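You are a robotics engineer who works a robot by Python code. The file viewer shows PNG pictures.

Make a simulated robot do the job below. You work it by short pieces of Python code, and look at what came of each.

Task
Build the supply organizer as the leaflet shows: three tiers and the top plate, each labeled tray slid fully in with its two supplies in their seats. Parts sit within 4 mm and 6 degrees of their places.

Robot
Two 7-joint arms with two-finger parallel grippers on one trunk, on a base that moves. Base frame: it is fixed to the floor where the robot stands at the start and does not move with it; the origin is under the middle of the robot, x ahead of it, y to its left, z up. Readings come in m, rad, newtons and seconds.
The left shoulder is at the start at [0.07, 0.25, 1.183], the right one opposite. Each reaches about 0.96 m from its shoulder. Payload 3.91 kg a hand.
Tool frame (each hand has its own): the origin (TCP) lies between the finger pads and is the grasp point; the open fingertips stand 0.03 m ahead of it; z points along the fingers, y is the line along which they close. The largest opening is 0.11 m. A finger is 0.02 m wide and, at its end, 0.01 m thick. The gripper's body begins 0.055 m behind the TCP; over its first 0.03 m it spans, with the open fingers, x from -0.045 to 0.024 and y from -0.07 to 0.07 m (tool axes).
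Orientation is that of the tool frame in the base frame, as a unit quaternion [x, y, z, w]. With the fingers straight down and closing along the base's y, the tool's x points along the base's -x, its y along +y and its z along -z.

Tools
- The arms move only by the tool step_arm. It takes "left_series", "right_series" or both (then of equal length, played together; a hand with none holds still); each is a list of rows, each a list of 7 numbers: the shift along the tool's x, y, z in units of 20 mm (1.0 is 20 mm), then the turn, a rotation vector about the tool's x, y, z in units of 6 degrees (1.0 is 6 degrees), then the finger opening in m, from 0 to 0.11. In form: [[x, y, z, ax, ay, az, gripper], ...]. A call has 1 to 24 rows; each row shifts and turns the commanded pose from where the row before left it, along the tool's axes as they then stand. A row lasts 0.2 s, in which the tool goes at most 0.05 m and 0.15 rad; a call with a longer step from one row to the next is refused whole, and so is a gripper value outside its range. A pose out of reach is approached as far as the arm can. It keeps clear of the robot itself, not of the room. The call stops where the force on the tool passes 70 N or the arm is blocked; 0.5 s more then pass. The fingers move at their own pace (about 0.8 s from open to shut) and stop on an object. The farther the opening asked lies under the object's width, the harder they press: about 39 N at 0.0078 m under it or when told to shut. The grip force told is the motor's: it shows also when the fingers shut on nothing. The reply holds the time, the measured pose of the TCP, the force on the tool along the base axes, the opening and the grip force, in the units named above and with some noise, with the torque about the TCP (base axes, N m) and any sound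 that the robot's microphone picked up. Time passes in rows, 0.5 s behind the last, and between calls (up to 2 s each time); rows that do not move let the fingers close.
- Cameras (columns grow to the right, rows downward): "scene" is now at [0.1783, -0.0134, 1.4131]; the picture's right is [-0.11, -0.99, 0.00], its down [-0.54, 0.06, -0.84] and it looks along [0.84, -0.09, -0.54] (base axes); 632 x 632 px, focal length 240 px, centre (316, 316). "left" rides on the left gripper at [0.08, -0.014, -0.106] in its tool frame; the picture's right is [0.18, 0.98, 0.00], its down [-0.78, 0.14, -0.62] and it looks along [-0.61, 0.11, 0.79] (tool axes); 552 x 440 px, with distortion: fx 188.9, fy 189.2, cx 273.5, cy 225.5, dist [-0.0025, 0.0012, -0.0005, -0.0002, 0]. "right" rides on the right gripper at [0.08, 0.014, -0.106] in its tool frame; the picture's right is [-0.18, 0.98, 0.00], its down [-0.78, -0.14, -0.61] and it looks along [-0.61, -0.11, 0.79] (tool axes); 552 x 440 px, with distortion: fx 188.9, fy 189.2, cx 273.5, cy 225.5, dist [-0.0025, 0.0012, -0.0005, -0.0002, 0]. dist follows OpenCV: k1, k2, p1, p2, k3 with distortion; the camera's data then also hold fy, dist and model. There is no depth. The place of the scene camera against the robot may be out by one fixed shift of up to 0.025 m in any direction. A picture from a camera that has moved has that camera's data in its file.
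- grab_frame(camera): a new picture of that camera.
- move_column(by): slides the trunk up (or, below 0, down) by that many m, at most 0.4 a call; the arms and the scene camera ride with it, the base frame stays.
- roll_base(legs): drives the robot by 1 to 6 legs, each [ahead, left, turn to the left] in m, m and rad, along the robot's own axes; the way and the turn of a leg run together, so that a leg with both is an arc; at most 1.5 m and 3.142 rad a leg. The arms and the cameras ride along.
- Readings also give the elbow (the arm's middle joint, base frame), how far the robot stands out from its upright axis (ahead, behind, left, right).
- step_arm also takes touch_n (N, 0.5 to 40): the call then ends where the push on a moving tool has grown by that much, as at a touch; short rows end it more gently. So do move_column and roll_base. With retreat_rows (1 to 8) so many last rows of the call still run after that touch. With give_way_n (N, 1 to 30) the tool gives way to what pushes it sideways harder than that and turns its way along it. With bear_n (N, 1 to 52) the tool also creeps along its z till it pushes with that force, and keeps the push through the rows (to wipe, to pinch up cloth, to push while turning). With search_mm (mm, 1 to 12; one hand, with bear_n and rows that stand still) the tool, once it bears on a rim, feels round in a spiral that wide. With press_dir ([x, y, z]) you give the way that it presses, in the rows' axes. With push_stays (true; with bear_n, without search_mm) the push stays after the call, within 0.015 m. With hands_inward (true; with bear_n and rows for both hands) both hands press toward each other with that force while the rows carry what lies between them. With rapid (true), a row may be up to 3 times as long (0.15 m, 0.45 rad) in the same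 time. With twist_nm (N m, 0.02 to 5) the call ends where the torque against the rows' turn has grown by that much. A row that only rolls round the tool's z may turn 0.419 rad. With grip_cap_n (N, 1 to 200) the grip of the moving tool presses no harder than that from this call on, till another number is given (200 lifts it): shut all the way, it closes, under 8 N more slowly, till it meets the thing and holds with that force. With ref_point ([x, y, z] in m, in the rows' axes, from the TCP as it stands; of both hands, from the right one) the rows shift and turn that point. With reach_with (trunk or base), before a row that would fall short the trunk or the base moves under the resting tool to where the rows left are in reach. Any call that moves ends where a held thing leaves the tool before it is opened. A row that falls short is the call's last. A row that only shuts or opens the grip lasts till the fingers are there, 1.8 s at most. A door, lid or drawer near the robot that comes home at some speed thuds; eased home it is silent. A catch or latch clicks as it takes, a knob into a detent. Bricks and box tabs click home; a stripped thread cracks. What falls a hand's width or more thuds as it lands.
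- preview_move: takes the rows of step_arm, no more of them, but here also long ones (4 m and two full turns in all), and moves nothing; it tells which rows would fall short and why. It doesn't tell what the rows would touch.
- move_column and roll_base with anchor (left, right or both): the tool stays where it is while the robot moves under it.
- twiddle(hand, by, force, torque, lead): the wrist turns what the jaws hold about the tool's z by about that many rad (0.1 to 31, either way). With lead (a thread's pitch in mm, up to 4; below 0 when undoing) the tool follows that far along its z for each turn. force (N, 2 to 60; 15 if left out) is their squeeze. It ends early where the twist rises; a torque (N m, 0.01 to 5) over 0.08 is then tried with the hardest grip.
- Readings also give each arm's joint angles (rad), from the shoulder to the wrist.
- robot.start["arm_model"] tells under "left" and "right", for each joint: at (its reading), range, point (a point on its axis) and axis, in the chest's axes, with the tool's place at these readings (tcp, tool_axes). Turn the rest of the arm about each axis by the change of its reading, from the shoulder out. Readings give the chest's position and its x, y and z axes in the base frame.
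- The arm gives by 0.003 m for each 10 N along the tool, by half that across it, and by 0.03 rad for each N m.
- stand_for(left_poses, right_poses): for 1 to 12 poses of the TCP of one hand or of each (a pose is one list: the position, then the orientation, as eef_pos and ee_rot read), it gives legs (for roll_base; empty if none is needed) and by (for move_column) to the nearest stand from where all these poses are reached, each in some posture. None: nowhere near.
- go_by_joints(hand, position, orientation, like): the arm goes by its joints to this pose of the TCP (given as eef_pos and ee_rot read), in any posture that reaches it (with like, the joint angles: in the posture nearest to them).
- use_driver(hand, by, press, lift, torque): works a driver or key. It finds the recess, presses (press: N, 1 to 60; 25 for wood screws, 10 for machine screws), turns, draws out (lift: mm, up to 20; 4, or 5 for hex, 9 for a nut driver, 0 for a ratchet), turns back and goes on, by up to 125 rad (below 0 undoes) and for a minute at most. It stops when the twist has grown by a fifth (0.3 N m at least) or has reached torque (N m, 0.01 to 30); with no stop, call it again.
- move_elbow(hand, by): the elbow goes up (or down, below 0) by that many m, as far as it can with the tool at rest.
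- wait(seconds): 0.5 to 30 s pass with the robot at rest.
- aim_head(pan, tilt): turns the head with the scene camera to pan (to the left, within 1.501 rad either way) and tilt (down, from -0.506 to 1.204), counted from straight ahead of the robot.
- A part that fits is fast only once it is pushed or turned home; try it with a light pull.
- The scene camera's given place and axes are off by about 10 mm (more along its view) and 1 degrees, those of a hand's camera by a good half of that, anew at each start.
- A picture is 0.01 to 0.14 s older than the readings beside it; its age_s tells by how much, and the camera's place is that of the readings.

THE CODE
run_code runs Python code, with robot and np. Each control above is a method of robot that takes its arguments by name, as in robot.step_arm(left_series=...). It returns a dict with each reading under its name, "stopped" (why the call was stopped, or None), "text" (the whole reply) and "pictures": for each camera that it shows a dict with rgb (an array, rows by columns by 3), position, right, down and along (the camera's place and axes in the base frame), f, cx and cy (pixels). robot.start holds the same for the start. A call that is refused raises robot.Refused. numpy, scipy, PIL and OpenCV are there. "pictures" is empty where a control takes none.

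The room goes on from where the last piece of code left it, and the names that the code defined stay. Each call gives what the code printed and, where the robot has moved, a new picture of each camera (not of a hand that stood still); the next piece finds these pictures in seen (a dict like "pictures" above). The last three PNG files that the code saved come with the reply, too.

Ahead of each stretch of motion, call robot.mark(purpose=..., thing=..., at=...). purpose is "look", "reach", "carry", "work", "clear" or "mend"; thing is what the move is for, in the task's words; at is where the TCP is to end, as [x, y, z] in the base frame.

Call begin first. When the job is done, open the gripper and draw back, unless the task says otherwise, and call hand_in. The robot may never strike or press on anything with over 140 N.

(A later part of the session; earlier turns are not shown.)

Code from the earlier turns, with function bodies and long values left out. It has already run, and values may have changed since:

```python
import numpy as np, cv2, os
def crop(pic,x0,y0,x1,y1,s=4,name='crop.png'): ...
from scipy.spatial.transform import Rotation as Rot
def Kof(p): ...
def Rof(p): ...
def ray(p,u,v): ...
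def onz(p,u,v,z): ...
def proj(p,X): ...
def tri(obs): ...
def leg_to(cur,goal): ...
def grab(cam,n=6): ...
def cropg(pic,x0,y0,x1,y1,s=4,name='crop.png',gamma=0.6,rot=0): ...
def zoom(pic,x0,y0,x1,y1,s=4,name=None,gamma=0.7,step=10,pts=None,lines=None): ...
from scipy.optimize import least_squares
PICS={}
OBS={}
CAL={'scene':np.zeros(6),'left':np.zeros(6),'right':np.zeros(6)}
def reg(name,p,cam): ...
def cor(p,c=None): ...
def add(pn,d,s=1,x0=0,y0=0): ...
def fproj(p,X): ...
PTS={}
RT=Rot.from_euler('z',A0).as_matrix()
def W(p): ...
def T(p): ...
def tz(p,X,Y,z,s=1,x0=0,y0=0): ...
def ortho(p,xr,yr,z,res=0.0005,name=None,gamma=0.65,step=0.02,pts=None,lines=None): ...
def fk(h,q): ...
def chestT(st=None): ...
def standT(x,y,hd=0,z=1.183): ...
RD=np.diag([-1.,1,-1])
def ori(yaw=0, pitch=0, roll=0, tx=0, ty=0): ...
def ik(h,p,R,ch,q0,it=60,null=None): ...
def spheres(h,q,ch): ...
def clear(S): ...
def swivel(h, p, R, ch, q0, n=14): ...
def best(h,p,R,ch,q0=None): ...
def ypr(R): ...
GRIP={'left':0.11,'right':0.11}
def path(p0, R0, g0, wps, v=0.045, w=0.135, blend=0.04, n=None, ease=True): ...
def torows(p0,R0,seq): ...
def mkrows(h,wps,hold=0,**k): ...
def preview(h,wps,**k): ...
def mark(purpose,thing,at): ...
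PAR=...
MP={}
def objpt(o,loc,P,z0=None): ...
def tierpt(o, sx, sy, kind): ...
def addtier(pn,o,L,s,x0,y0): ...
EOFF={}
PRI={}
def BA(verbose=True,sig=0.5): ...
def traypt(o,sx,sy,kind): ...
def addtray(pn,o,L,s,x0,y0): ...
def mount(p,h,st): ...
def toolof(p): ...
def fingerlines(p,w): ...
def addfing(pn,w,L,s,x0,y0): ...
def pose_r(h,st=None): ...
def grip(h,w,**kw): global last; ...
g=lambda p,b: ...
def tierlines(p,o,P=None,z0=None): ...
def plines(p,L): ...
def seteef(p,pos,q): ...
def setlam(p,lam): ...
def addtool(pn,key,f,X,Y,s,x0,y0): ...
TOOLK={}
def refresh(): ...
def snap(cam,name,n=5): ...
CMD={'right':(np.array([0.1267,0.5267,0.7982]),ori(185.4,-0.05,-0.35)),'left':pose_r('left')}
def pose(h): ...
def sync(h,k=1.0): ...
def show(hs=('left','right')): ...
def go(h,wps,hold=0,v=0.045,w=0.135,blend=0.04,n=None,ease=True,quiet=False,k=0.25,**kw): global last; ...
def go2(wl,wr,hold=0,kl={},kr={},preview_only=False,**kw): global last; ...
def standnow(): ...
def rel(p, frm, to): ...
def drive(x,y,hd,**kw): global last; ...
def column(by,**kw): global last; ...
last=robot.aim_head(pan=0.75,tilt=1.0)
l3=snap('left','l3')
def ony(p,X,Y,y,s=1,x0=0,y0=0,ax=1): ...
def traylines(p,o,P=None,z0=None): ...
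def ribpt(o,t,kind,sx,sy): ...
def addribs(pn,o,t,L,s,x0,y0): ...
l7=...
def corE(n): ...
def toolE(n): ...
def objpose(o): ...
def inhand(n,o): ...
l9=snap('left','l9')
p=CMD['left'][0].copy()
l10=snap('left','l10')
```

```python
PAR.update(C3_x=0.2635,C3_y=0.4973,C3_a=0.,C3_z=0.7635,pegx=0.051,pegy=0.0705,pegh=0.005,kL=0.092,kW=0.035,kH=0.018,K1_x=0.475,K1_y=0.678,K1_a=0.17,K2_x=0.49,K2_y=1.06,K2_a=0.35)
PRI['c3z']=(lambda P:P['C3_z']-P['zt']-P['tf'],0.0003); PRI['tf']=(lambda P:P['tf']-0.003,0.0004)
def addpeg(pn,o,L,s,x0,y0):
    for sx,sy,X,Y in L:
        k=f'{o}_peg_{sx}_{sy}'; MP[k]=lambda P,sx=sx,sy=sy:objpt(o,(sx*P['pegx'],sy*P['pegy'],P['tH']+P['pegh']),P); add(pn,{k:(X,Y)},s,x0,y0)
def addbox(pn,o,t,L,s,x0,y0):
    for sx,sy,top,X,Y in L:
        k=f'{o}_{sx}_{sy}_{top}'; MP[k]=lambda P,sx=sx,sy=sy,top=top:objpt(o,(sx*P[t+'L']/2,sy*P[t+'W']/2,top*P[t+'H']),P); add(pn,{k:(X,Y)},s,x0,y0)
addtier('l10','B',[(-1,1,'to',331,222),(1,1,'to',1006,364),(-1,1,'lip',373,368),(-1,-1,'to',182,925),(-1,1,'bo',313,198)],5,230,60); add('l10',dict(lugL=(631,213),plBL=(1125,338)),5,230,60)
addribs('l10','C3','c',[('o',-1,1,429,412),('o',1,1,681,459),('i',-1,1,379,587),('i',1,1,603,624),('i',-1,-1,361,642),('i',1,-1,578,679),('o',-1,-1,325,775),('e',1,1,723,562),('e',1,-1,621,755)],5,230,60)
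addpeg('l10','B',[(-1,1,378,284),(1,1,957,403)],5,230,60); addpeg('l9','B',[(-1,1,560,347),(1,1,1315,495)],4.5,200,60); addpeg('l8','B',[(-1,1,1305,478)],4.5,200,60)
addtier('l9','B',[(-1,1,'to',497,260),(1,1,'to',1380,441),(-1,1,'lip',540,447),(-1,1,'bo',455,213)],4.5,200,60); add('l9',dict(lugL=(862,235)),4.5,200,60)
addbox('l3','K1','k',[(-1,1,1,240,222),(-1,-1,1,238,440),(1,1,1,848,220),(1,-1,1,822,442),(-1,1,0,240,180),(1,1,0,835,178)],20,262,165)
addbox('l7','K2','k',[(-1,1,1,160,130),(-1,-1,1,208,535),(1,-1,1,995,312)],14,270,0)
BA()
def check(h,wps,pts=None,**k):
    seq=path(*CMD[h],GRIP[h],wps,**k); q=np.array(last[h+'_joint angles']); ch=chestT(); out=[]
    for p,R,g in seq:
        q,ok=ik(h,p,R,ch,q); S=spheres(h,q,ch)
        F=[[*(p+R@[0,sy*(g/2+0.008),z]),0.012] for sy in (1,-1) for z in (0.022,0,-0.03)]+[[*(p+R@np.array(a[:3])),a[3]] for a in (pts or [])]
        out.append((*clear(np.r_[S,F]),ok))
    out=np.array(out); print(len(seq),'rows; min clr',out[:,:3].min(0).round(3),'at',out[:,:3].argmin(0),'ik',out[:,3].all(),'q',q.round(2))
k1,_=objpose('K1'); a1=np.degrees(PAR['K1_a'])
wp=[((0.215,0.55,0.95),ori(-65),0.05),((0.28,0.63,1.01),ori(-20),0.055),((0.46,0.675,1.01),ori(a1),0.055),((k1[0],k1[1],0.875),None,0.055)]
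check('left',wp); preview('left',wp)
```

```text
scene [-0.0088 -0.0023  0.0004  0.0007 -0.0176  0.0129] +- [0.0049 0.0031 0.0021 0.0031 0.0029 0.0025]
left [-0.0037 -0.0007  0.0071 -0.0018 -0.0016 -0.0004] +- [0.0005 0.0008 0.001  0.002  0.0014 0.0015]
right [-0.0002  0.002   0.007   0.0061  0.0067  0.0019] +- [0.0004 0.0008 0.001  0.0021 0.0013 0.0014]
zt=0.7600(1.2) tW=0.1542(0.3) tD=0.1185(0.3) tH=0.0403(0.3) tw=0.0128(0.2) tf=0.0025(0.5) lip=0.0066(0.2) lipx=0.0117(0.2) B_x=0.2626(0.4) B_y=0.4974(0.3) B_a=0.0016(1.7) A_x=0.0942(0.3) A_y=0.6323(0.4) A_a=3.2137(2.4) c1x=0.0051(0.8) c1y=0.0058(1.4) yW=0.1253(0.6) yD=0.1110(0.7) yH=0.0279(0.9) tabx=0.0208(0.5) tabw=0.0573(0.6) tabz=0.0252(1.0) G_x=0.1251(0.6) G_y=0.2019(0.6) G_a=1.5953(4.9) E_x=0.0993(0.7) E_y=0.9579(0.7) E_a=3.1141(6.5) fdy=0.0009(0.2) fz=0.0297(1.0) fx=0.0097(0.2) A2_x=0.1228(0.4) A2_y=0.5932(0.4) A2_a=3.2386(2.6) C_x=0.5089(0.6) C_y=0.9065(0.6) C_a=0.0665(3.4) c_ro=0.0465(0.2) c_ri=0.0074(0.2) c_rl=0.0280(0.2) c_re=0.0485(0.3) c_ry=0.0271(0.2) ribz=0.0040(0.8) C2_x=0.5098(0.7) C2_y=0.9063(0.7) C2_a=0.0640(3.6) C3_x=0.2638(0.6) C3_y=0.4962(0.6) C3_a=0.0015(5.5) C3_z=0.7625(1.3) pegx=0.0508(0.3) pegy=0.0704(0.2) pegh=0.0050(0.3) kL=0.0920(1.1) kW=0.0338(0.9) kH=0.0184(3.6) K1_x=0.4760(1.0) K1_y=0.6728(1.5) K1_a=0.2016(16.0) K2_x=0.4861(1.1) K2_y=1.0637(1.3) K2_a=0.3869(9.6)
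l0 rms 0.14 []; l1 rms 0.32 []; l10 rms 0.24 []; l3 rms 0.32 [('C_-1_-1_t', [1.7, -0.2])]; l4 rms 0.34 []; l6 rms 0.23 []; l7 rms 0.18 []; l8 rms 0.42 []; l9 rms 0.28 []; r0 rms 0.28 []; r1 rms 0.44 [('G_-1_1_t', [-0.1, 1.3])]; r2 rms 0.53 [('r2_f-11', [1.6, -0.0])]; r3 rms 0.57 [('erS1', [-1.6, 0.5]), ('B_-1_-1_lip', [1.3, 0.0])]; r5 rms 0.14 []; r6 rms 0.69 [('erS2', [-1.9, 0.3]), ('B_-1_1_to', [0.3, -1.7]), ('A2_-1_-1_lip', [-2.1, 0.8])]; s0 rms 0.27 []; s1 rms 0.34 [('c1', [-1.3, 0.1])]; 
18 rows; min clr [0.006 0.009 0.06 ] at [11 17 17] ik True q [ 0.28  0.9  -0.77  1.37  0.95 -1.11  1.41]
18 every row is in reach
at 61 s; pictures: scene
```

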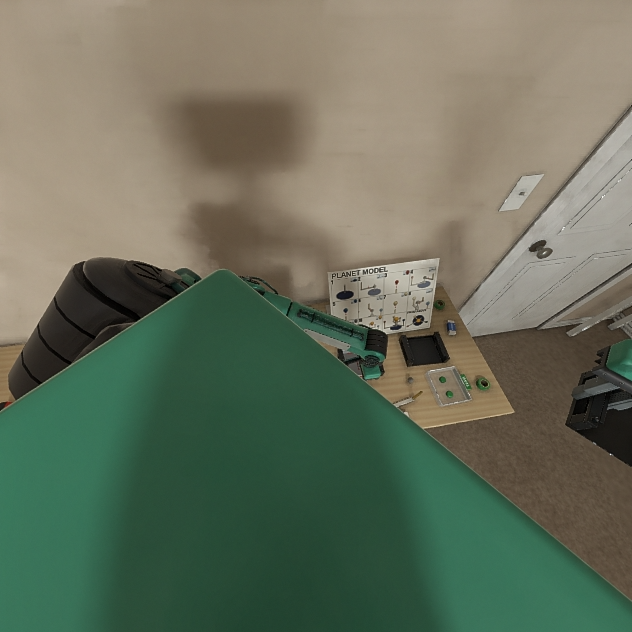

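```python
print(T(PTS['plBL']),T(PTS['plTL']),T(PTS['lfBR']),T(PTS['lfTR']))
LEAF=[(np.array([0.211,0.698,0.762]),np.array([0.154,0,0.265]),0.423),(np.array([0.375,0.156,0.762]),np.array([0.153,0,0.265]),0.424)]
wp=[((0.215,0.55,0.96),ori(-65),0.05),((0.29,0.615,1.05),ori(-20),0.055),((0.45,0.655,1.06),ori(a1),0.055),((0.476,0.685,0.99),None,0.055),((k1[0],k1[1]+0.008,0.86),None,0.055)]
check('left',wp)
mark('reach','first crayon box',(k1[0],k1[1],0.797))
go('left',wp[:4])
```

```text
[0.3714 0.5805 0.7647] [0.5248 0.5795 1.0239] [0.2117 0.698  0.7644] [0.3628 0.6974 1.0242]
19 rows; min clr [0.015 0.018 0.06 ] at [16 18 16] ik True q [ 0.26  0.88 -0.77  1.33  0.95 -1.08  1.38]
left p [0.4754 0.6854 0.9901] ypr [11.45 -0.25 -0.26] err mm [-0.6  0.4  0.1] w 0.0549 gf 0.1 F [ 0.4 -0.1  0.4] M [ 0.01 -0.05 -0.02] q [ 0.26  1.11 -0.7   1.68  1.06 -1.25  1.51] elb [0.368 1.02  1.306] clr [0.058 0.048 0.062]
t 64.9 stopped None ["left joints allow a turn about the tool's z of: [4.538, -2.793]"] chest [-0.184  0.747  1.486]
at 65 s; pictures: scene, left
```

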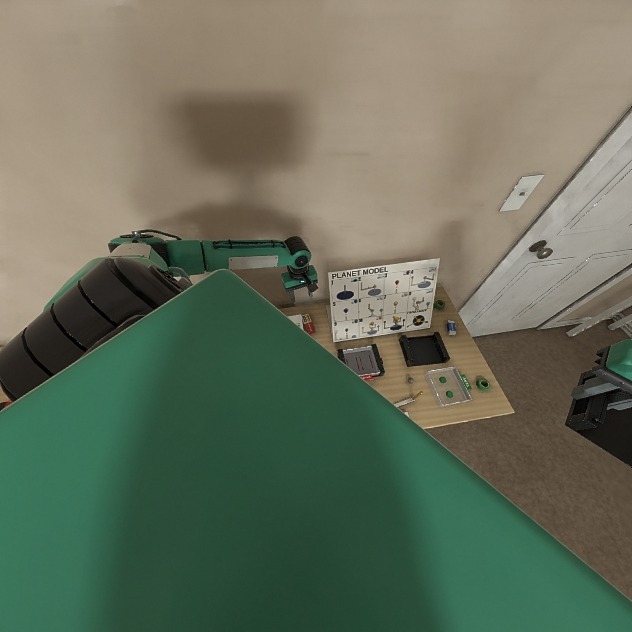

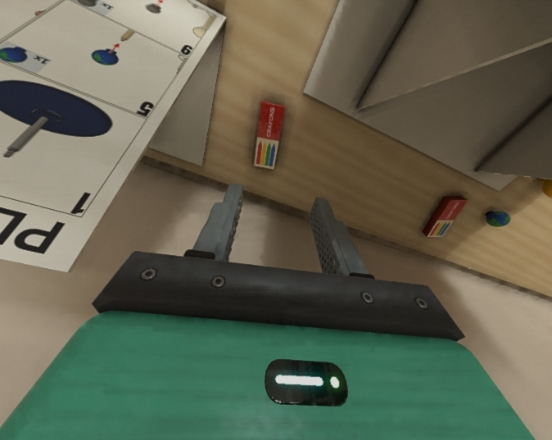

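```python
l11=snap('left','l11')
zoom(l11,240,90,300,180,12,'a.png',0.8); zoom(l11,410,170,552,250,9,'b.png',0.8)
q=np.array(last['left_joint angles']); ch=chestT()
q2,ok=ik('left',(k1[0],k1[1],0.797),ori(a1),ch,q)
for qq in sorted(swivel('left',(k1[0],k1[1],0.797),ori(a1),ch,q2,6),key=lambda q:q[2]):
    S=spheres('left',qq,ch); print(qq.round(2),(ch[1]@fk('left',qq)[2][3]+ch[0]).round(3),clear(S[:23]).round(3),clear(S[23:]).round(3))
print(q2.round(2))
print('earth',tz(l11,498,218,0.775),'sun',tz(l11,552,187,0.785))
for uv in [(304,92),(360,108),(480,170),(500,190)]: print(tz(l11,*uv,0.763))
```

```text
[ 0.76  0.85 -1.72  1.09  1.36 -0.66  1.49] [0.396 0.882 1.282] [0.052 0.051 0.06 ] [0.062 0.023 0.068]
[ 0.68  0.86 -1.57  1.09  1.29 -0.71  1.47] [0.387 0.895 1.27 ] [0.049 0.051 0.06 ] [0.062 0.023 0.068]
[ 0.6   0.85 -1.41  1.09  1.21 -0.77  1.44] [0.377 0.906 1.257] [0.046 0.051 0.06 ] [0.062 0.023 0.068]
[ 0.52  0.84 -1.26  1.09  1.14 -0.83  1.41] [0.365 0.915 1.244] [0.041 0.05  0.06 ] [0.062 0.023 0.068]
[ 0.44  0.82 -1.1   1.09  1.07 -0.88  1.38] [0.352 0.923 1.23 ] [0.036 0.049 0.061] [0.062 0.023 0.068]
[ 0.37  0.79 -0.95  1.09  1.   -0.93  1.33] [0.337 0.929 1.216] [0.03  0.049 0.061] [0.062 0.023 0.068]
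[ 0.3   0.75 -0.8   1.1   0.92 -0.99  1.29] [0.321 0.933 1.201] [0.021 0.048 0.061] [0.062 0.023 0.068]
[ 0.24  0.7  -0.65  1.09  0.84 -1.04  1.24] [0.303 0.934 1.185] [0.012 0.047 0.062] [0.062 0.023 0.068]
[ 0.2   0.64 -0.5   1.09  0.76 -1.09  1.18] [0.284 0.932 1.17 ] [0.003 0.046 0.063] [0.062 0.023 0.068]
[ 0.16  0.58 -0.36  1.09  0.67 -1.14  1.12] [0.265 0.927 1.155] [-0.007  0.044  0.063] [0.062 0.023 0.068]
[ 0.14  0.51 -0.22  1.09  0.57 -1.19  1.05] [0.244 0.918 1.141] [-0.016  0.043  0.064] [0.062 0.023 0.068]
[ 0.12  0.44 -0.09  1.09  0.47 -1.23  0.97] [0.224 0.905 1.128] [-0.025  0.042  0.065] [0.062 0.023 0.068]
[ 0.12  0.36  0.04  1.09  0.37 -1.26  0.9 ] [0.205 0.889 1.117] [-0.033  0.04   0.066] [0.062 0.023 0.068]
[ 0.3   0.75 -0.8   1.1   0.92 -0.99  1.29]
earth [0.4447 1.1608 0.775 ] sun [0.3647 1.1624 0.785 ]
[0.4035 0.6978 0.763 ]
[0.3902 0.7836 0.763 ]
[0.3889 1.0413 0.763 ]
[0.4017 1.1154 0.763 ]
at 65 s; pictures: a.png, b.png
```

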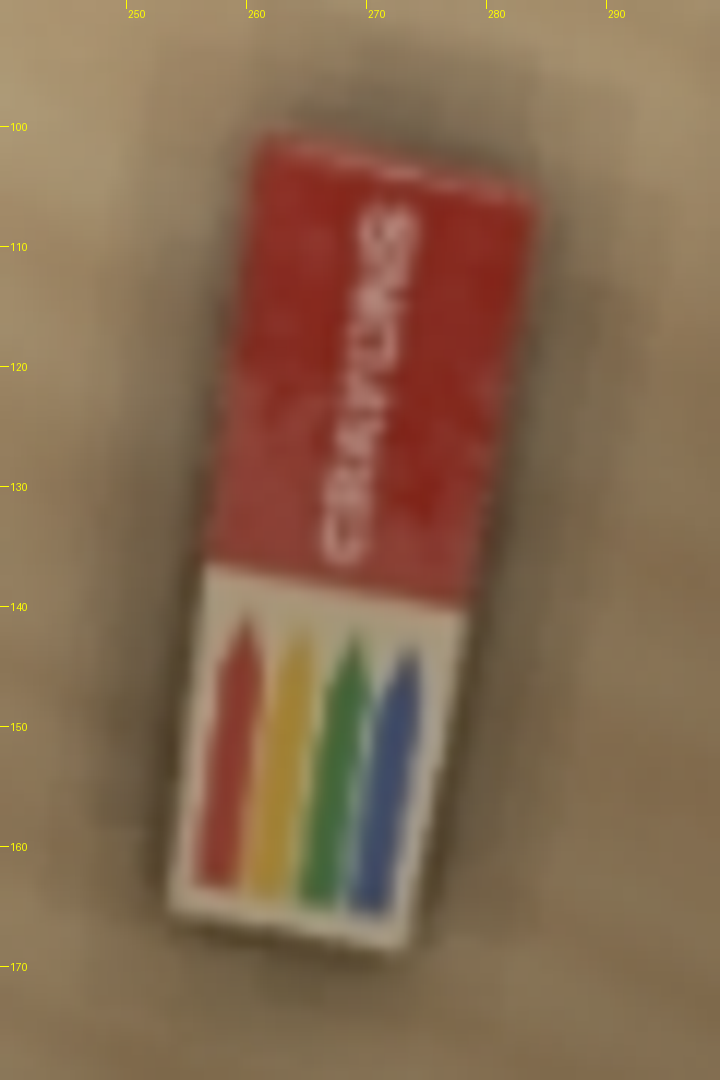

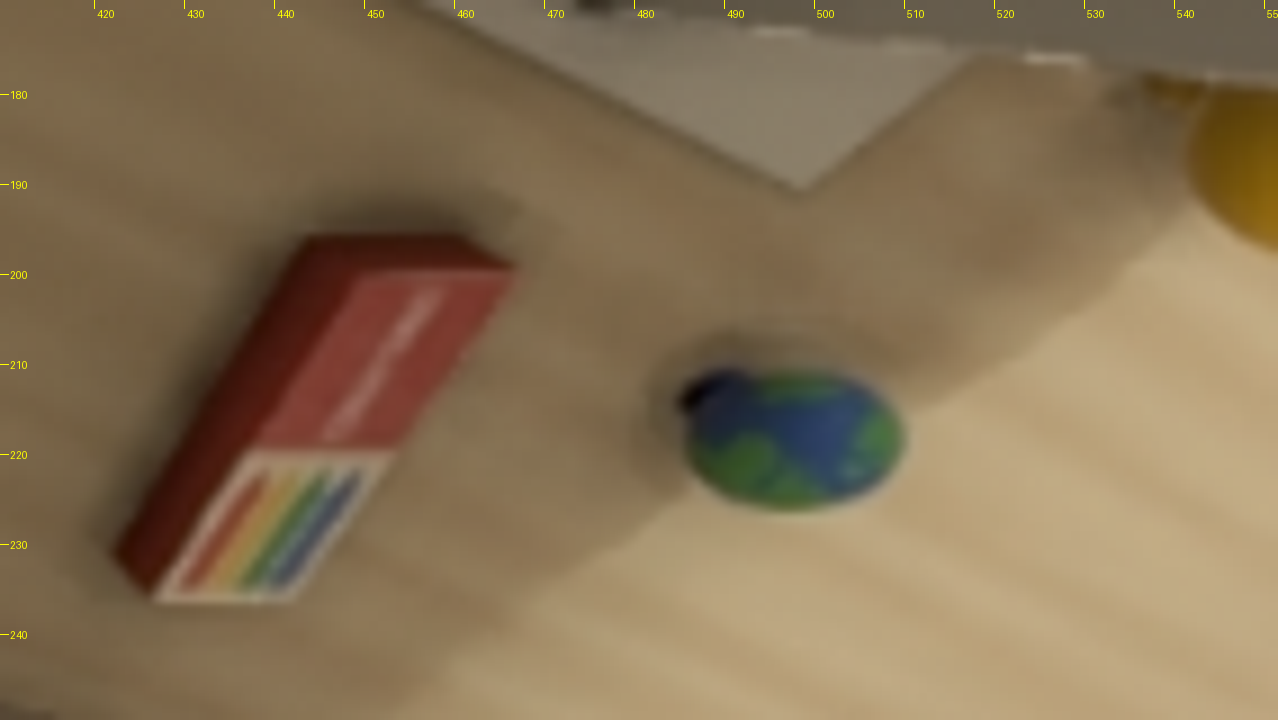

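```python
addbox('l11','K1','k',[(-1,-1,1,256,140),(-1,1,1,541,198),(1,-1,1,166,912),(1,1,1,408,953),(0,-1,1,205,563),(0,1,1,470,611)],12,240,90)
addbox('l11','K2','k',[(-1,-1,1,360,269),(-1,1,1,520,267),(1,-1,1,150,603),(1,1,1,295,602),(-1,-1,0,305,235),(-1,1,0,460,234),(1,-1,0,110,552),(0,-1,1,248,451),(0,1,1,398,450)],9,410,170)
addbox('l7','K2','k',[(0,-1,1,595,433)],14,270,0)
add('l11',dict(plTL=(69,272.5),plBL=(226,16.5)))
del OBS['plTL']['l11'],OBS['plBL']['l11']
BA()
k1,_=objpose('K1'); a1=np.degrees(PAR['K1_a'])
last=robot.move_elbow(hand='left',by=0.05); show(['left']); sync('left',0.5)
go('left',[((k1[0],k1[1]+0.008,0.87),ori(a1),0.052),((k1[0],k1[1],0.83),None,0.052),((k1[0],k1[1],0.798),None,0.052)],v=0.035,blend=0.015,hold=1)
l12=snap('left','l12')
def boxlines(p,o,t,P=None):
    P=P or PAR; L,Wd,H=P[t+'L']/2,P[t+'W']/2,P[t+'H']
    return plines(p,[[objpt(o,q,P) for q in [(-L,Wd,z),(L,Wd,z),(L,-Wd,z),(-L,-Wd,z),(-L,Wd,z)]] for z in (0,H)])
zoom(l12,190,100,370,280,6,'a.png',0.8,lines=boxlines(l12,'K1','k'))
```

```text
scene [-0.0089 -0.0022  0.0004  0.0008 -0.0174  0.0131] +- [0.005  0.0031 0.0021 0.0031 0.0028 0.0025]
left [-0.0035 -0.0007  0.0071 -0.0024 -0.0015  0.0001] +- [0.0005 0.0008 0.001  0.0017 0.0012 0.0013]
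right [-0.0003  0.002   0.007   0.0062  0.0066  0.0022] +- [0.0004 0.0008 0.001  0.0021 0.0013 0.0014]
zt=0.7599(1.2) tW=0.1542(0.3) tD=0.1185(0.3) tH=0.0404(0.3) tw=0.0128(0.2) tf=0.0025(0.5) lip=0.0066(0.2) lipx=0.0117(0.2) B_x=0.2628(0.4) B_y=0.4973(0.3) B_a=0.0012(1.6) A_x=0.0942(0.3) A_y=0.6323(0.4) A_a=3.2134(2.4) c1x=0.0050(0.8) c1y=0.0058(1.4) yW=0.1253(0.6) yD=0.1110(0.7) yH=0.0279(0.9) tabx=0.0209(0.5) tabw=0.0573(0.6) tabz=0.0253(1.0) G_x=0.1251(0.6) G_y=0.2019(0.6) G_a=1.5949(4.9) E_x=0.0995(0.6) E_y=0.9579(0.7) E_a=3.1141(6.5) fdy=0.0009(0.2) fz=0.0297(1.0) fx=0.0097(0.2) A2_x=0.1229(0.4) A2_y=0.5932(0.4) A2_a=3.2382(2.6) C_x=0.5092(0.6) C_y=0.9063(0.5) C_a=0.0660(3.3) c_ro=0.0466(0.2) c_ri=0.0074(0.2) c_rl=0.0280(0.2) c_re=0.0485(0.3) c_ry=0.0271(0.2) ribz=0.0040(0.8) C2_x=0.5100(0.7) C2_y=0.9063(0.7) C2_a=0.0637(3.6) C3_x=0.2639(0.6) C3_y=0.4962(0.5) C3_a=0.0011(5.5) C3_z=0.7624(1.3) pegx=0.0508(0.3) pegy=0.0705(0.2) pegh=0.0050(0.3) kL=0.0921(0.5) kW=0.0342(0.4) kH=0.0166(0.9) K1_x=0.4767(0.5) K1_y=0.6715(0.6) K1_a=0.2042(7.2) K2_x=0.4866(0.8) K2_y=1.0638(0.9) K2_a=0.3927(6.4)
l0 rms 0.13 []; l1 rms 0.32 []; l10 rms 0.23 []; l11 rms 0.24 []; l3 rms 0.32 [('C_-1_-1_t', [1.6, -0.3])]; l4 rms 0.33 []; l6 rms 0.22 []; l7 rms 0.28 []; l8 rms 0.43 []; l9 rms 0.27 []; r0 rms 0.29 []; r1 rms 0.44 [('G_-1_1_t', [-0.1, 1.3])]; r2 rms 0.54 [('r2_f-11', [1.6, -0.0])]; r3 rms 0.57 [('erS1', [-1.6, 0.5]), ('B_-1_-1_lip', [1.3, 0.0])]; r5 rms 0.14 []; r6 rms 0.69 [('erS2', [-1.8, 0.3]), ('B_-1_1_to', [0.3, -1.8]), ('A2_-1_-1_lip', [-2.1, 0.7])]; s0 rms 0.28 []; s1 rms 0.34 [('c1', [-1.2, 0.1])]; 
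left p [0.4761 0.686  0.989 ] ypr [11.45 -0.2  -0.11] err mm [ 0.2  0.9 -1. ] w 0.0549 gf 0.0 F [ 0.   0.3 -0.1] M [-0.01  0.04  0.02] q [ 0.54  1.2  -1.1   1.68  1.16 -1.1   1.59] elb [0.394 1.01  1.354] clr [0.058 0.048 0.062]
t 66.0 stopped None [] chest [-0.184  0.748  1.487]
left p [0.4766 0.6706 0.7995] ypr [11.81  0.21 -0.15] err mm [-0.1 -0.9  1.5] w 0.052 gf 0.0 F [ 1.  -0.3  0.3] M [-0.01  0.    0.01] q [ 0.46  0.84 -1.16  1.11  1.09 -0.86  1.4 ] elb [0.358 0.922 1.239] clr [0.038 0.022 0.063]
t 67.9 stopped None ["left joints allow a turn about the tool's z of: [4.538, -1.745]"] chest [-0.185  0.748  1.486]
at 68 s; pictures: scene, left, a.png
```

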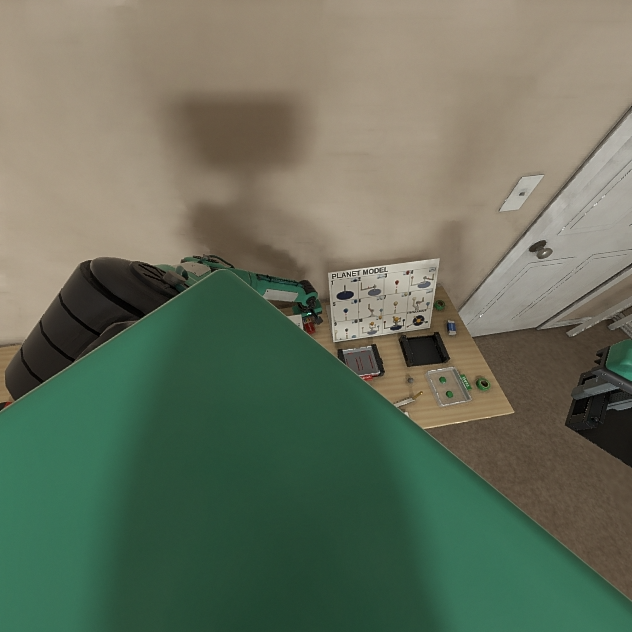

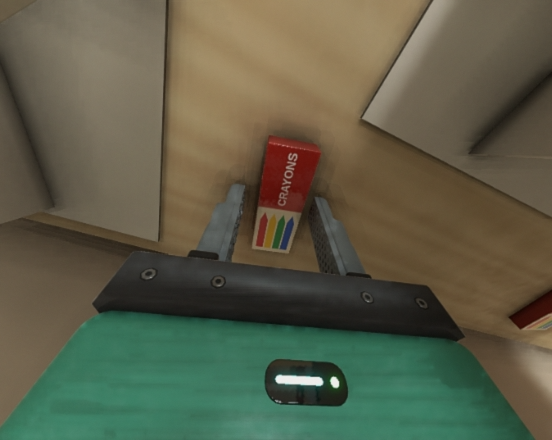

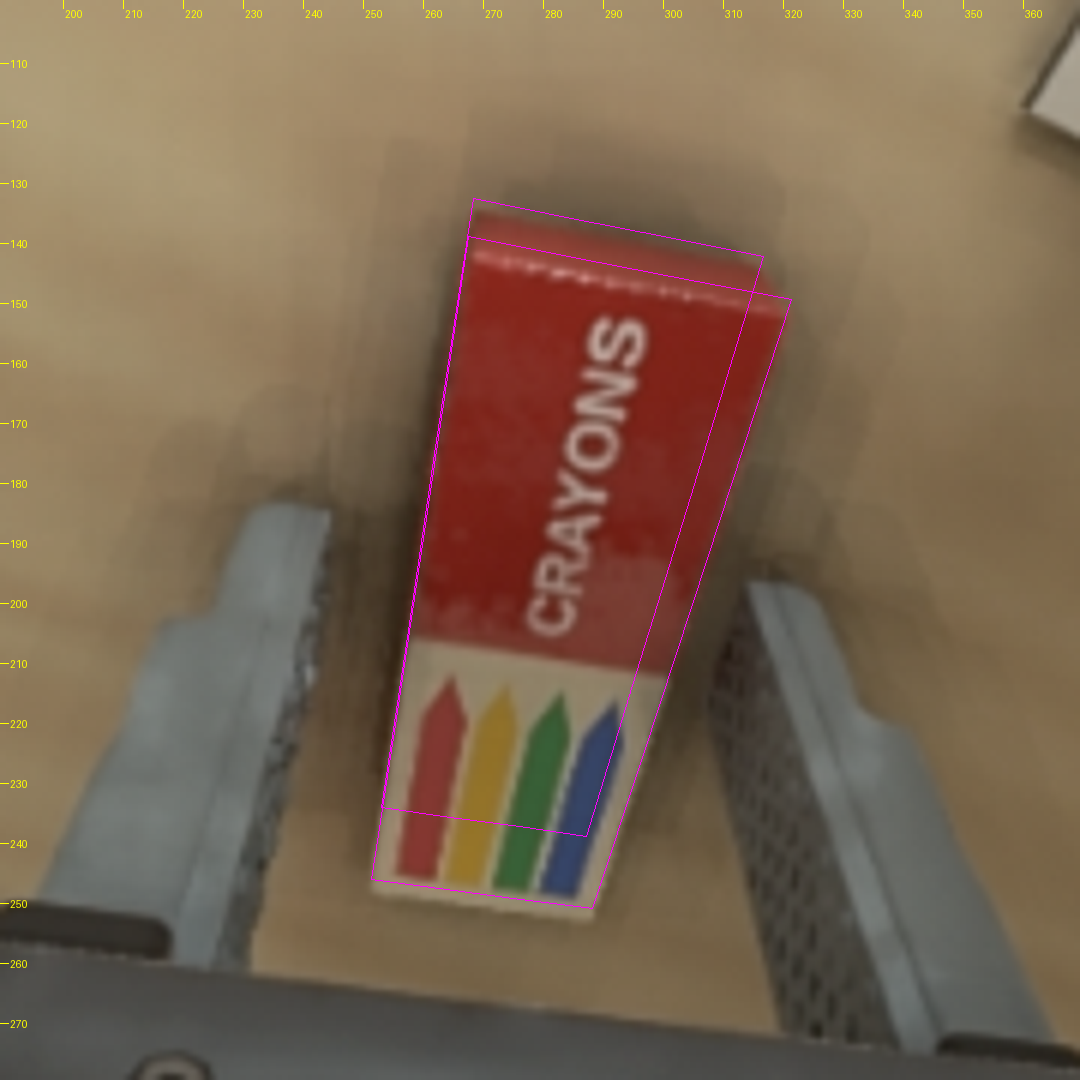

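```python
def intool(p,X,Y,s,x0,y0,ax=0,val=0.01):
    t,R=toolof(p); o,d=ray(cor(p),X/s-.5+x0,Y/s-.5+y0); o=R.T@(T(o)-t); d=R.T@(d@RT); return o+d*(val-o[ax])/d[ax]
for uv in [(330,512),(255,510),(217,612),(163,622),(100,780),(35,895),(750,582),(818,598),(862,712),(910,733),(1065,1040)]: print(uv,intool(l12,*uv,6,190,100)*1e3)
p=CMD['left'][0]
go('left',[((p[0]+0.001,p[1]+0.0005,0.7972),None,0.042)],quiet=True)
grip('left',0.0,grip_cap_n=18)
l13=snap('left','l13')
zoom(l13,190,100,370,280,6,'a.png',0.8)
```

```text
(330, 512) [ 10.     -27.4918  28.7384]
(255, 510) [ 10.     -36.2507  26.0959]
(217, 612) [ 10.     -36.0827   2.2678]
(163, 622) [ 10.     -40.8508  -1.1135]
(100, 780) [ 10.     -40.1801 -26.3435]
(35, 895) [ 10.     -41.1435 -40.1127]
(750, 582) [10.     26.5662 28.2858]
(818, 598) [10.     35.432  26.9304]
(862, 712) [10.     34.8488  1.8126]
(910, 733) [10.     39.6792 -0.9303]
(1065, 1040) [ 10.      40.7782 -42.1268]
left p [0.4769 0.6712 0.7968] ypr [11.81  0.21 -0.15] err mm [-0.6 -0.3 -0.3] w 0.0332 gf 19.1 F [-0.1 -0.1  1. ] M [0.   0.03 0.02] q [ 0.46  0.83 -1.16  1.1   1.1  -0.86  1.4 ] elb [0.358 0.924 1.237] clr [0.038 0.024 0.061]
  meanF [-0.11  0.05  0.09]
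t 69.8 stopped None ["left joints allow a turn about the tool's z of: [4.538, -1.745]"] chest [-0.185  0.748  1.486]
at 70 s; pictures: scene, left, a.png
```

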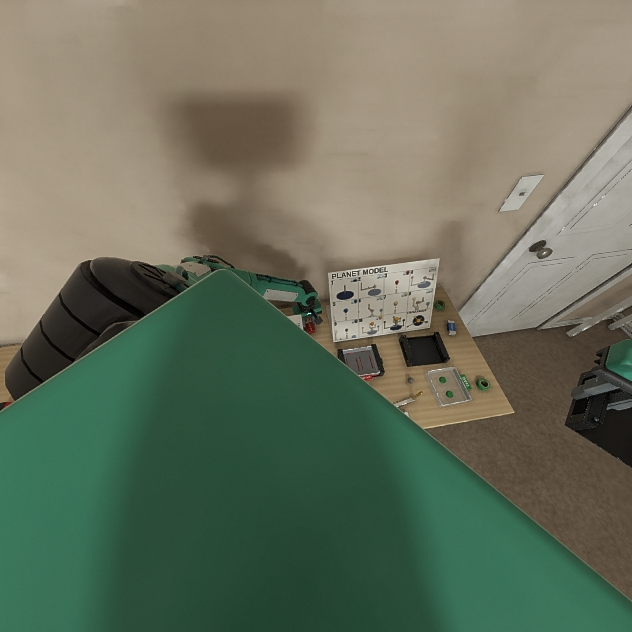

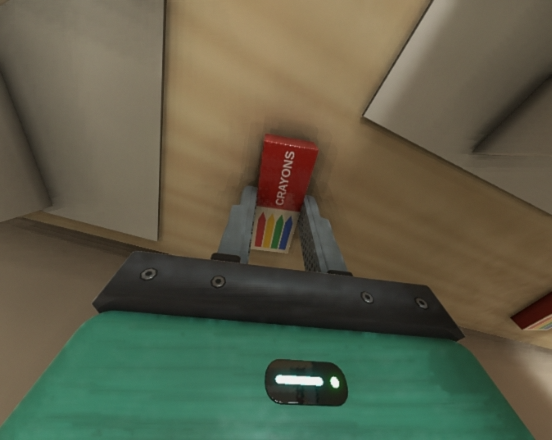

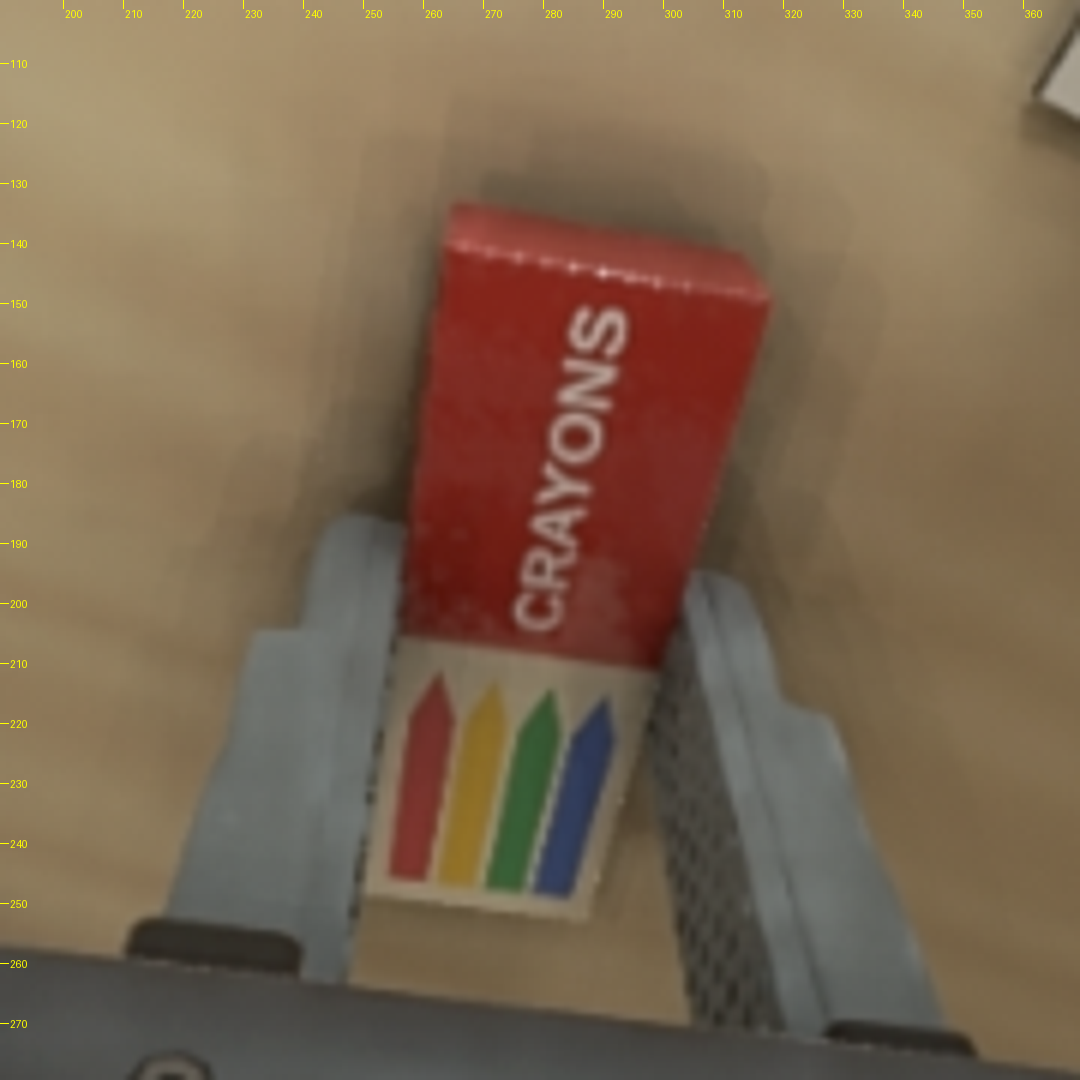

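```python
PAR.update(K1b_x=PAR['K1_x'],K1b_y=PAR['K1_y'],K1b_a=PAR['K1_a'])
addbox('l12','K1','k',[(-1,-1,1,470,252),(-1,1,1,789,315),(-1,-1,0,474,211),(1,-1,1,371,891),(1,1,1,592,921),(0,-1,1,411,636),(0,1,1,668,679)],6,190,100)
addbox('l13','K1b','k',[(-1,-1,1,446,243),(-1,1,1,773,298),(-1,-1,0,452,202),(-1,1,0,742,254),(1,-1,1,363,893),(1,1,1,587,920),(0,-1,1,398,634),(0,1,1,660,671)],6,190,100)
add('l12',dict(footR=(362,118))); add('l13',dict(footR=(363,115.5))); del OBS['footR']
BA()
IH=inhand('l13','K1b'); print(IH[0],Rot.from_matrix(RD@IH[1]).as_euler('ZYX',degrees=True))
def tcp_for(IH,p,yaw,Q=None):
    Q=Rot.from_euler('z',yaw,degrees=True).as_matrix() if Q is None else Q
    R=Q@IH[1].T; return np.array(p)-R@IH[0],R
seat=objpt('C3',(0,-PAR['c_ry'],0.002),PAR); tp,tR=tcp_for(IH,seat,np.degrees(PAR['C3_a'])); print(tp,ypr(tR))
wp=[((0.476,0.682,0.87),None,0),((0.476,0.685,0.99),None,0),((0.45,0.655,1.075),ori(8),0),((0.30,0.58,1.06),ori(3),0),((tp[0],tp[1],0.93),tR,0),((tp[0],tp[1],0.848),None,0)]
check('left',wp,pts=[(0.04,0,0.03,0.02),(-0.04,0,0.03,0.02)])
mark('carry','first crayon box',tp)
go('left',wp,hold=1)
l14=snap('left','l14')
def riblines(p,o,t,P=None):
    P=P or PAR; L=[]
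    for sy in (1,-1):
        for kind in 'oi': L.append([ribpt(o,t,kind,sx,sy)(P) for sx in (-1,1)])
        for sx in (1,-1): L.append([objpt(o,(sx*P[t+'_re'],sy*P[t+'_ry']+d,P['ribz']),P) for d in (-0.008,0.008)])
    return plines(p,L)
zoom(l14,180,40,470,290,5,'a.png',0.7,lines=tierlines(l14,'B')+riblines(l14,'C3','c'))
```

```text
scene [-0.009  -0.0021  0.0004  0.0009 -0.0173  0.0132] +- [0.0051 0.0031 0.0021 0.0031 0.0028 0.0025]
left [-0.0034 -0.0009  0.007  -0.0031 -0.0016  0.0001] +- [0.0005 0.0008 0.001  0.0016 0.0012 0.0013]
right [-0.0003  0.002   0.007   0.0062  0.0066  0.0023] +- [0.0004 0.0008 0.001  0.0021 0.0013 0.0014]
zt=0.7600(1.2) tW=0.1542(0.3) tD=0.1185(0.3) tH=0.0403(0.3) tw=0.0128(0.2) tf=0.0025(0.6) lip=0.0066(0.2) lipx=0.0117(0.2) B_x=0.2628(0.4) B_y=0.4974(0.3) B_a=0.0011(1.6) A_x=0.0943(0.3) A_y=0.6324(0.4) A_a=3.2134(2.4) c1x=0.0050(0.8) c1y=0.0059(1.4) yW=0.1253(0.6) yD=0.1110(0.7) yH=0.0279(0.8) tabx=0.0209(0.5) tabw=0.0573(0.6) tabz=0.0252(1.0) G_x=0.1251(0.6) G_y=0.2019(0.6) G_a=1.5947(4.9) E_x=0.0996(0.6) E_y=0.9580(0.7) E_a=3.1140(6.6) fdy=0.0009(0.2) fz=0.0297(1.0) fx=0.0097(0.2) A2_x=0.1230(0.4) A2_y=0.5932(0.4) A2_a=3.2381(2.6) C_x=0.5094(0.5) C_y=0.9063(0.5) C_a=0.0660(3.3) c_ro=0.0466(0.2) c_ri=0.0074(0.2) c_rl=0.0280(0.2) c_re=0.0485(0.3) c_ry=0.0271(0.2) ribz=0.0040(0.8) C2_x=0.5101(0.7) C2_y=0.9064(0.7) C2_a=0.0637(3.6) C3_x=0.2640(0.6) C3_y=0.4962(0.5) C3_a=0.0011(5.5) C3_z=0.7625(1.3) pegx=0.0508(0.3) pegy=0.0705(0.2) pegh=0.0050(0.3) kL=0.0921(0.4) kW=0.0337(0.2) kH=0.0173(0.5) K1_x=0.4770(0.5) K1_y=0.6716(0.5) K1_a=0.2034(3.8) K2_x=0.4869(0.7) K2_y=1.0634(0.8) K2_a=0.3905(6.3) K1b_x=0.4774(0.6) K1b_y=0.6702(0.6) K1b_a=0.2204(4.1)
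l0 rms 0.12 []; l1 rms 0.33 []; l10 rms 0.23 []; l11 rms 0.26 []; l12 rms 0.23 []; l13 rms 0.2 []; l3 rms 0.33 [('C_-1_-1_t', [1.6, -0.3])]; l4 rms 0.33 []; l6 rms 0.22 []; l7 rms 0.24 []; l8 rms 0.45 []; l9 rms 0.26 []; r0 rms 0.29 []; r1 rms 0.44 [('G_-1_1_t', [-0.1, 1.3])]; r2 rms 0.54 [('r2_f-11', [1.7, -0.1])]; r3 rms 0.57 [('erS1', [-1.6, 0.5]), ('B_-1_-1_lip', [1.2, 0.0])]; r5 rms 0.14 []; r6 rms 0.69 [('erS2', [-1.8, 0.3]), ('B_-1_1_to', [0.3, -1.8]), ('A2_-1_-1_lip', [-2.2, 0.8])]; s0 rms 0.28 []; s1 rms 0.34 [('c1', [-1.2, 0.1])]; 
[ 0.0001 -0.0003  0.0368] [0.8246 0.1587 0.1491]
[0.2641 0.4694 0.8013] [-0.76  0.16 -0.15]
17 rows; min clr [0.013 0.018 0.059] at [2 1 0] ik True q [ 0.59  0.51 -1.28  1.35  0.78 -1.18  1.76]
left p [0.2655 0.4703 0.8473] ypr [-0.74  0.16 -0.03] err mm [ 1.4  0.9 -0.7] w 0.0332 gf 18.8 F [ 0.7 -0.3 -0.1] M [ 0.02 -0.01 -0.02] q [ 0.59  0.52 -1.29  1.37  0.78 -1.18  1.78] elb [0.326 0.804 1.194] clr [0.077 0.135 0.214]
t 74.3 stopped None ["left joints allow a turn about the tool's z of: [5.236, -2.094]"] chest [-0.186  0.746  1.485]
at 74 s; pictures: scene, left, a.png
```

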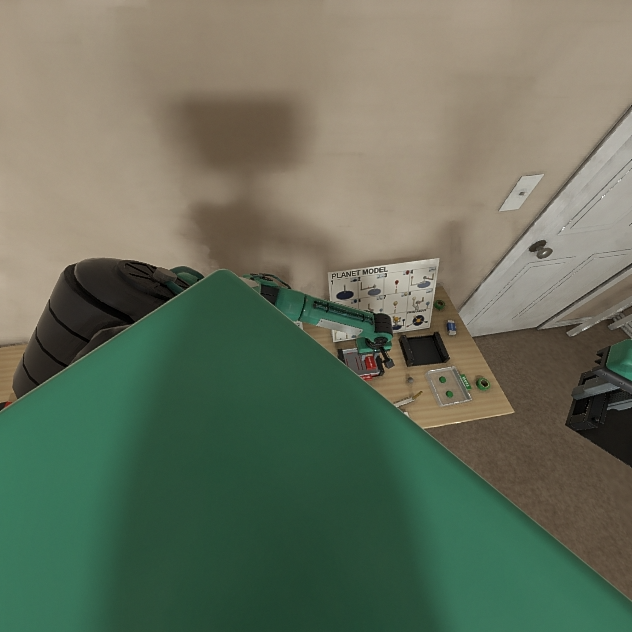

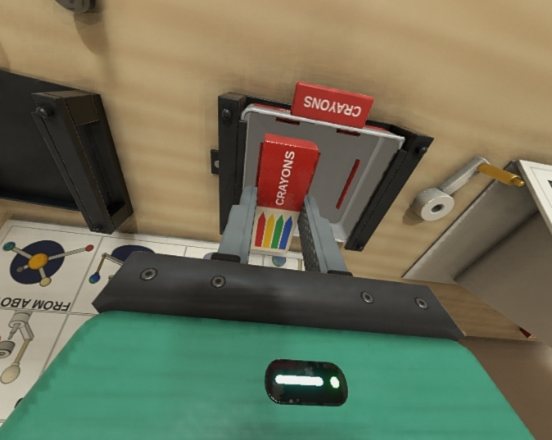

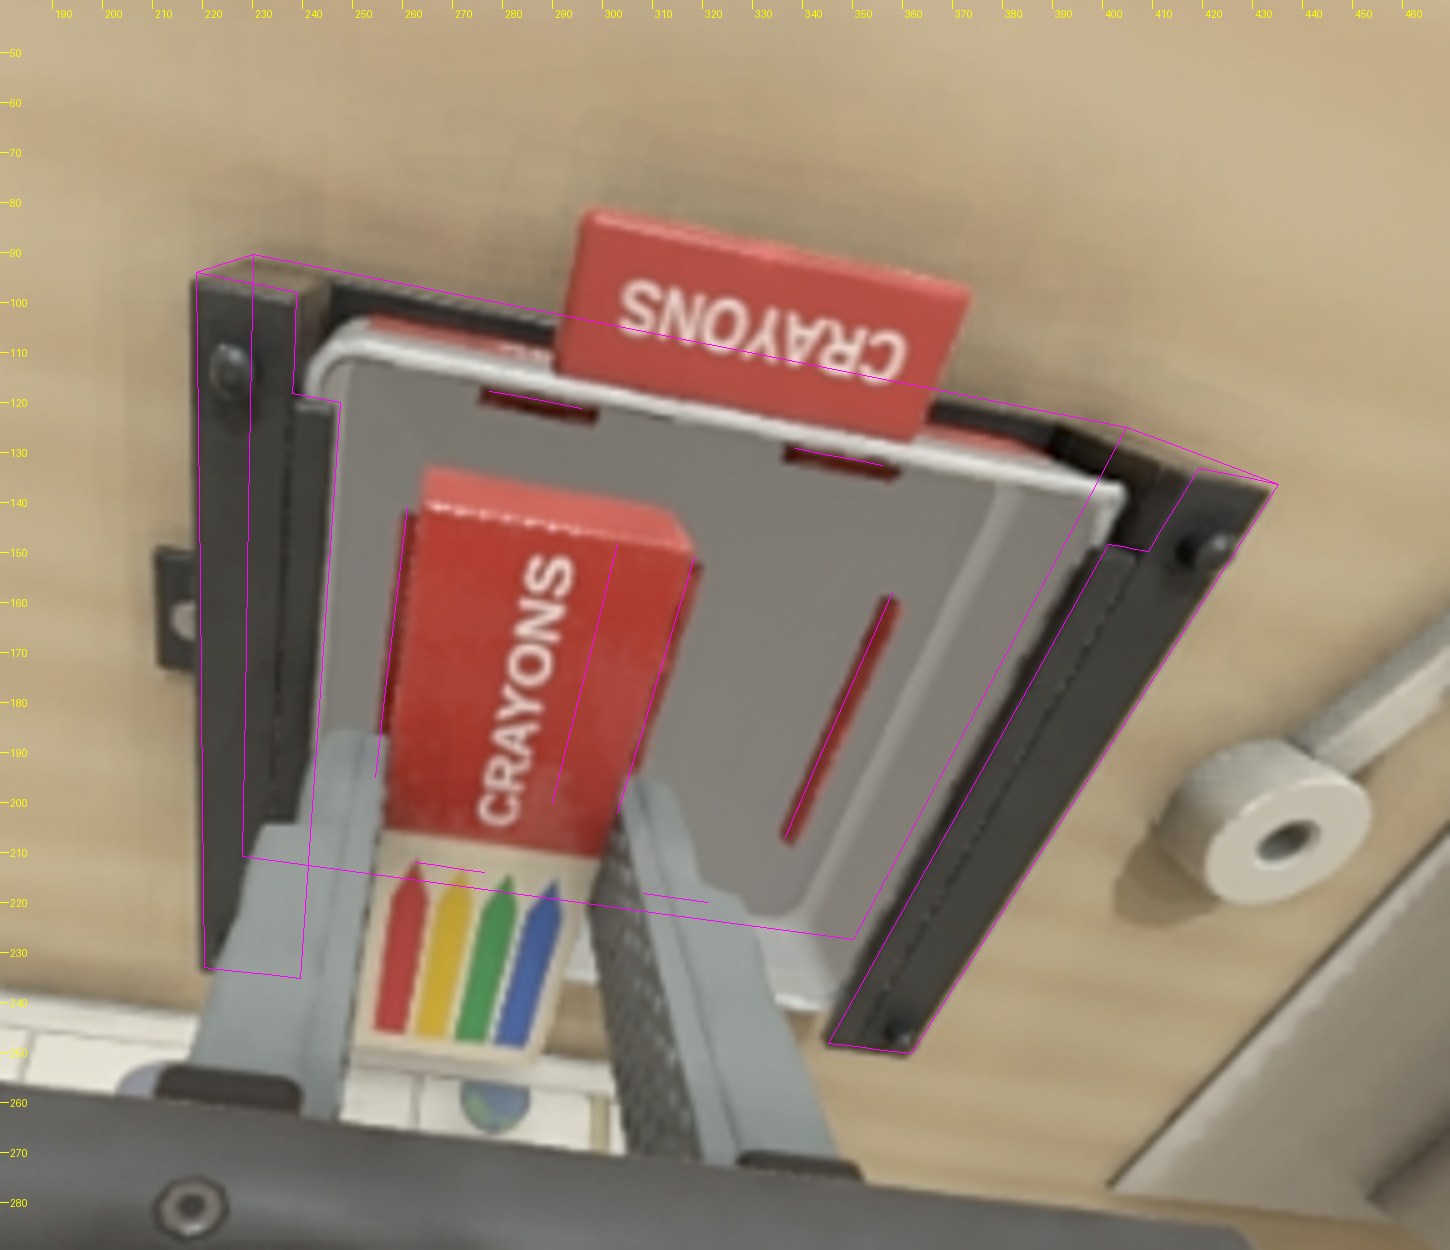

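```python
addtier('l14','B',[(-1,-1,'to',190,278),(-1,1,'to',1277,486),(1,1,'to',911,1059),(-1,-1,'lip',336,408),(1,-1,'to',198,972)],5,180,40)
addribs('l14','C3','c',[('e',-1,-1,539,406),('e',-1,1,841,462),('o',-1,1,891,597),('o',1,1,785,844)],5,180,40)
addpeg('l14','B',[(-1,-1,229,371),(-1,1,1218,553)],5,180,40); add('l14',dict(hubB=(1287,841)),5,180,40)
def localize(n,sp=0.0015,sr=0.003,verbose=True):
    p=PICS[n]; ks=[k for k in OBS if n in OBS[k] and (k in MP or k in PTS) and k not in TOOLK]
    X=np.array([W(MP[k](PAR)) if k in MP else PTS[k] for k in ks]); uv=np.array([OBS[k][n] for k in ks])
    def res(e): return np.r_[((fproj(cor(p,CAL[p['cam']]+e),X)-uv)/0.5).ravel(),e[:3]/sp,e[3:]/sr]
    s=least_squares(res,np.zeros(6),loss='soft_l1',x_scale=0.001); EOFF[n]=s.x
    t,R=toolE(n)
    if verbose: print(n,'rms',np.sqrt((res(s.x)[:-6]**2).mean()).round(2)*0.5,'tool',t,ypr(R),'minus reading',(1e3*(t-p['eef'][0])).round(1),ypr(R)-ypr(p['eef'][1]))
    return t,R
BA(False); t,R=localize('l14')
seat=objpt('C3',(0,-PAR['c_ry'],0.002),PAR); tp,tR=tcp_for(inhand('l13','K1b'),seat,np.degrees(PAR['C3_a'])); print('target',tp,ypr(tR),'CMD',CMD['left'][0])
```

```text
scene [-0.0093 -0.0021  0.0003  0.0009 -0.0169  0.0133] +- [0.0052 0.0031 0.0021 0.0031 0.0028 0.0025]
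left [-0.0032 -0.001   0.007  -0.0033 -0.0016  0.0004] +- [0.0004 0.0008 0.001  0.0015 0.0011 0.0012]
right [-0.0002  0.0021  0.0068  0.0066  0.0062  0.0025] +- [0.0004 0.0008 0.001  0.0021 0.0012 0.0014]
zt=0.7600(1.2) tW=0.1545(0.3) tD=0.1187(0.3) tH=0.0404(0.3) tw=0.0129(0.2) tf=0.0026(0.5) lip=0.0066(0.2) lipx=0.0118(0.2) B_x=0.2630(0.3) B_y=0.4973(0.2) B_a=0.0010(1.5) A_x=0.0943(0.3) A_y=0.6324(0.4) A_a=3.2133(2.4) c1x=0.0047(0.8) c1y=0.0056(1.4) yW=0.1251(0.5) yD=0.1108(0.7) yH=0.0282(0.8) tabx=0.0209(0.5) tabw=0.0573(0.6) tabz=0.0255(1.0) G_x=0.1249(0.6) G_y=0.2018(0.6) G_a=1.5948(4.8) E_x=0.0996(0.6) E_y=0.9579(0.7) E_a=3.1139(6.6) fdy=0.0009(0.2) fz=0.0297(1.0) fx=0.0097(0.2) A2_x=0.1230(0.4) A2_y=0.5933(0.4) A2_a=3.2379(2.5) C_x=0.5095(0.5) C_y=0.9064(0.5) C_a=0.0659(3.3) c_ro=0.0464(0.2) c_ri=0.0074(0.2) c_rl=0.0279(0.2) c_re=0.0484(0.2) c_ry=0.0270(0.2) ribz=0.0044(0.6) C2_x=0.5101(0.6) C2_y=0.9067(0.7) C2_a=0.0636(3.5) C3_x=0.2640(0.4) C3_y=0.4966(0.3) C3_a=-0.0017(4.1) C3_z=0.7627(1.3) pegx=0.0507(0.2) pegy=0.0707(0.2) pegh=0.0051(0.3) kL=0.0921(0.4) kW=0.0337(0.2) kH=0.0172(0.5) K1_x=0.4770(0.5) K1_y=0.6718(0.4) K1_a=0.2031(3.8) K2_x=0.4870(0.7) K2_y=1.0635(0.8) K2_a=0.3903(6.3) K1b_x=0.4773(0.6) K1b_y=0.6704(0.6) K1b_a=0.2203(4.0)
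l14 rms 0.295 tool [0.265  0.4699 0.8468] [-0.76  0.13  0.08] minus reading [-0.5 -0.4 -0.5] [-0.02 -0.03  0.11]
target [0.2641 0.4698 0.8015] [-0.91  0.16 -0.15] CMD [0.2644 0.4696 0.8478]
at 74 s; pictures: none, as the robot has not moved
```

```python
go('left',[((0.2642,0.4698,0.815),ori(-0.9,0.1,-0.1),0)],v=0.02,quiet=True)
go('left',[((0.2642,0.4698,0.7995),None,0)],v=0.003,ease=False,touch_n=3)
l15=snap('left','l15')
zoom(l15,180,60,500,290,5,'a.png',0.7,lines=riblines(l15,'C3','c'))
```

```text
left p [0.2637 0.4695 0.8045] ypr [-0.74  0.16 -0.03] err mm [-0.5 -0.3  5. ] w 0.0332 gf 18.9 F [-0.2 -0.   0.7] M [-0.02 -0.   -0.02] q [ 0.57  0.46 -1.31  1.22  0.77 -1.09  1.73] elb [0.303 0.792 1.178] clr [0.066 0.113 0.231]
t 77.2 stopped stopped in row 6 (left hand): the force on the tool changed by as much as was asked; the commanded pose now lies on the row's line, as far along as the tool got ["left joints allow a turn about the tool's z of: [5.061, -2.094]", "stopped in row 6 (left hand): the force on the tool changed by as much as was asked; the commanded pose now lies on the row's line, as far along as the tool got"] chest [-0.184  0.746  1.485]
at 77 s; pictures: scene, left, a.png
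```

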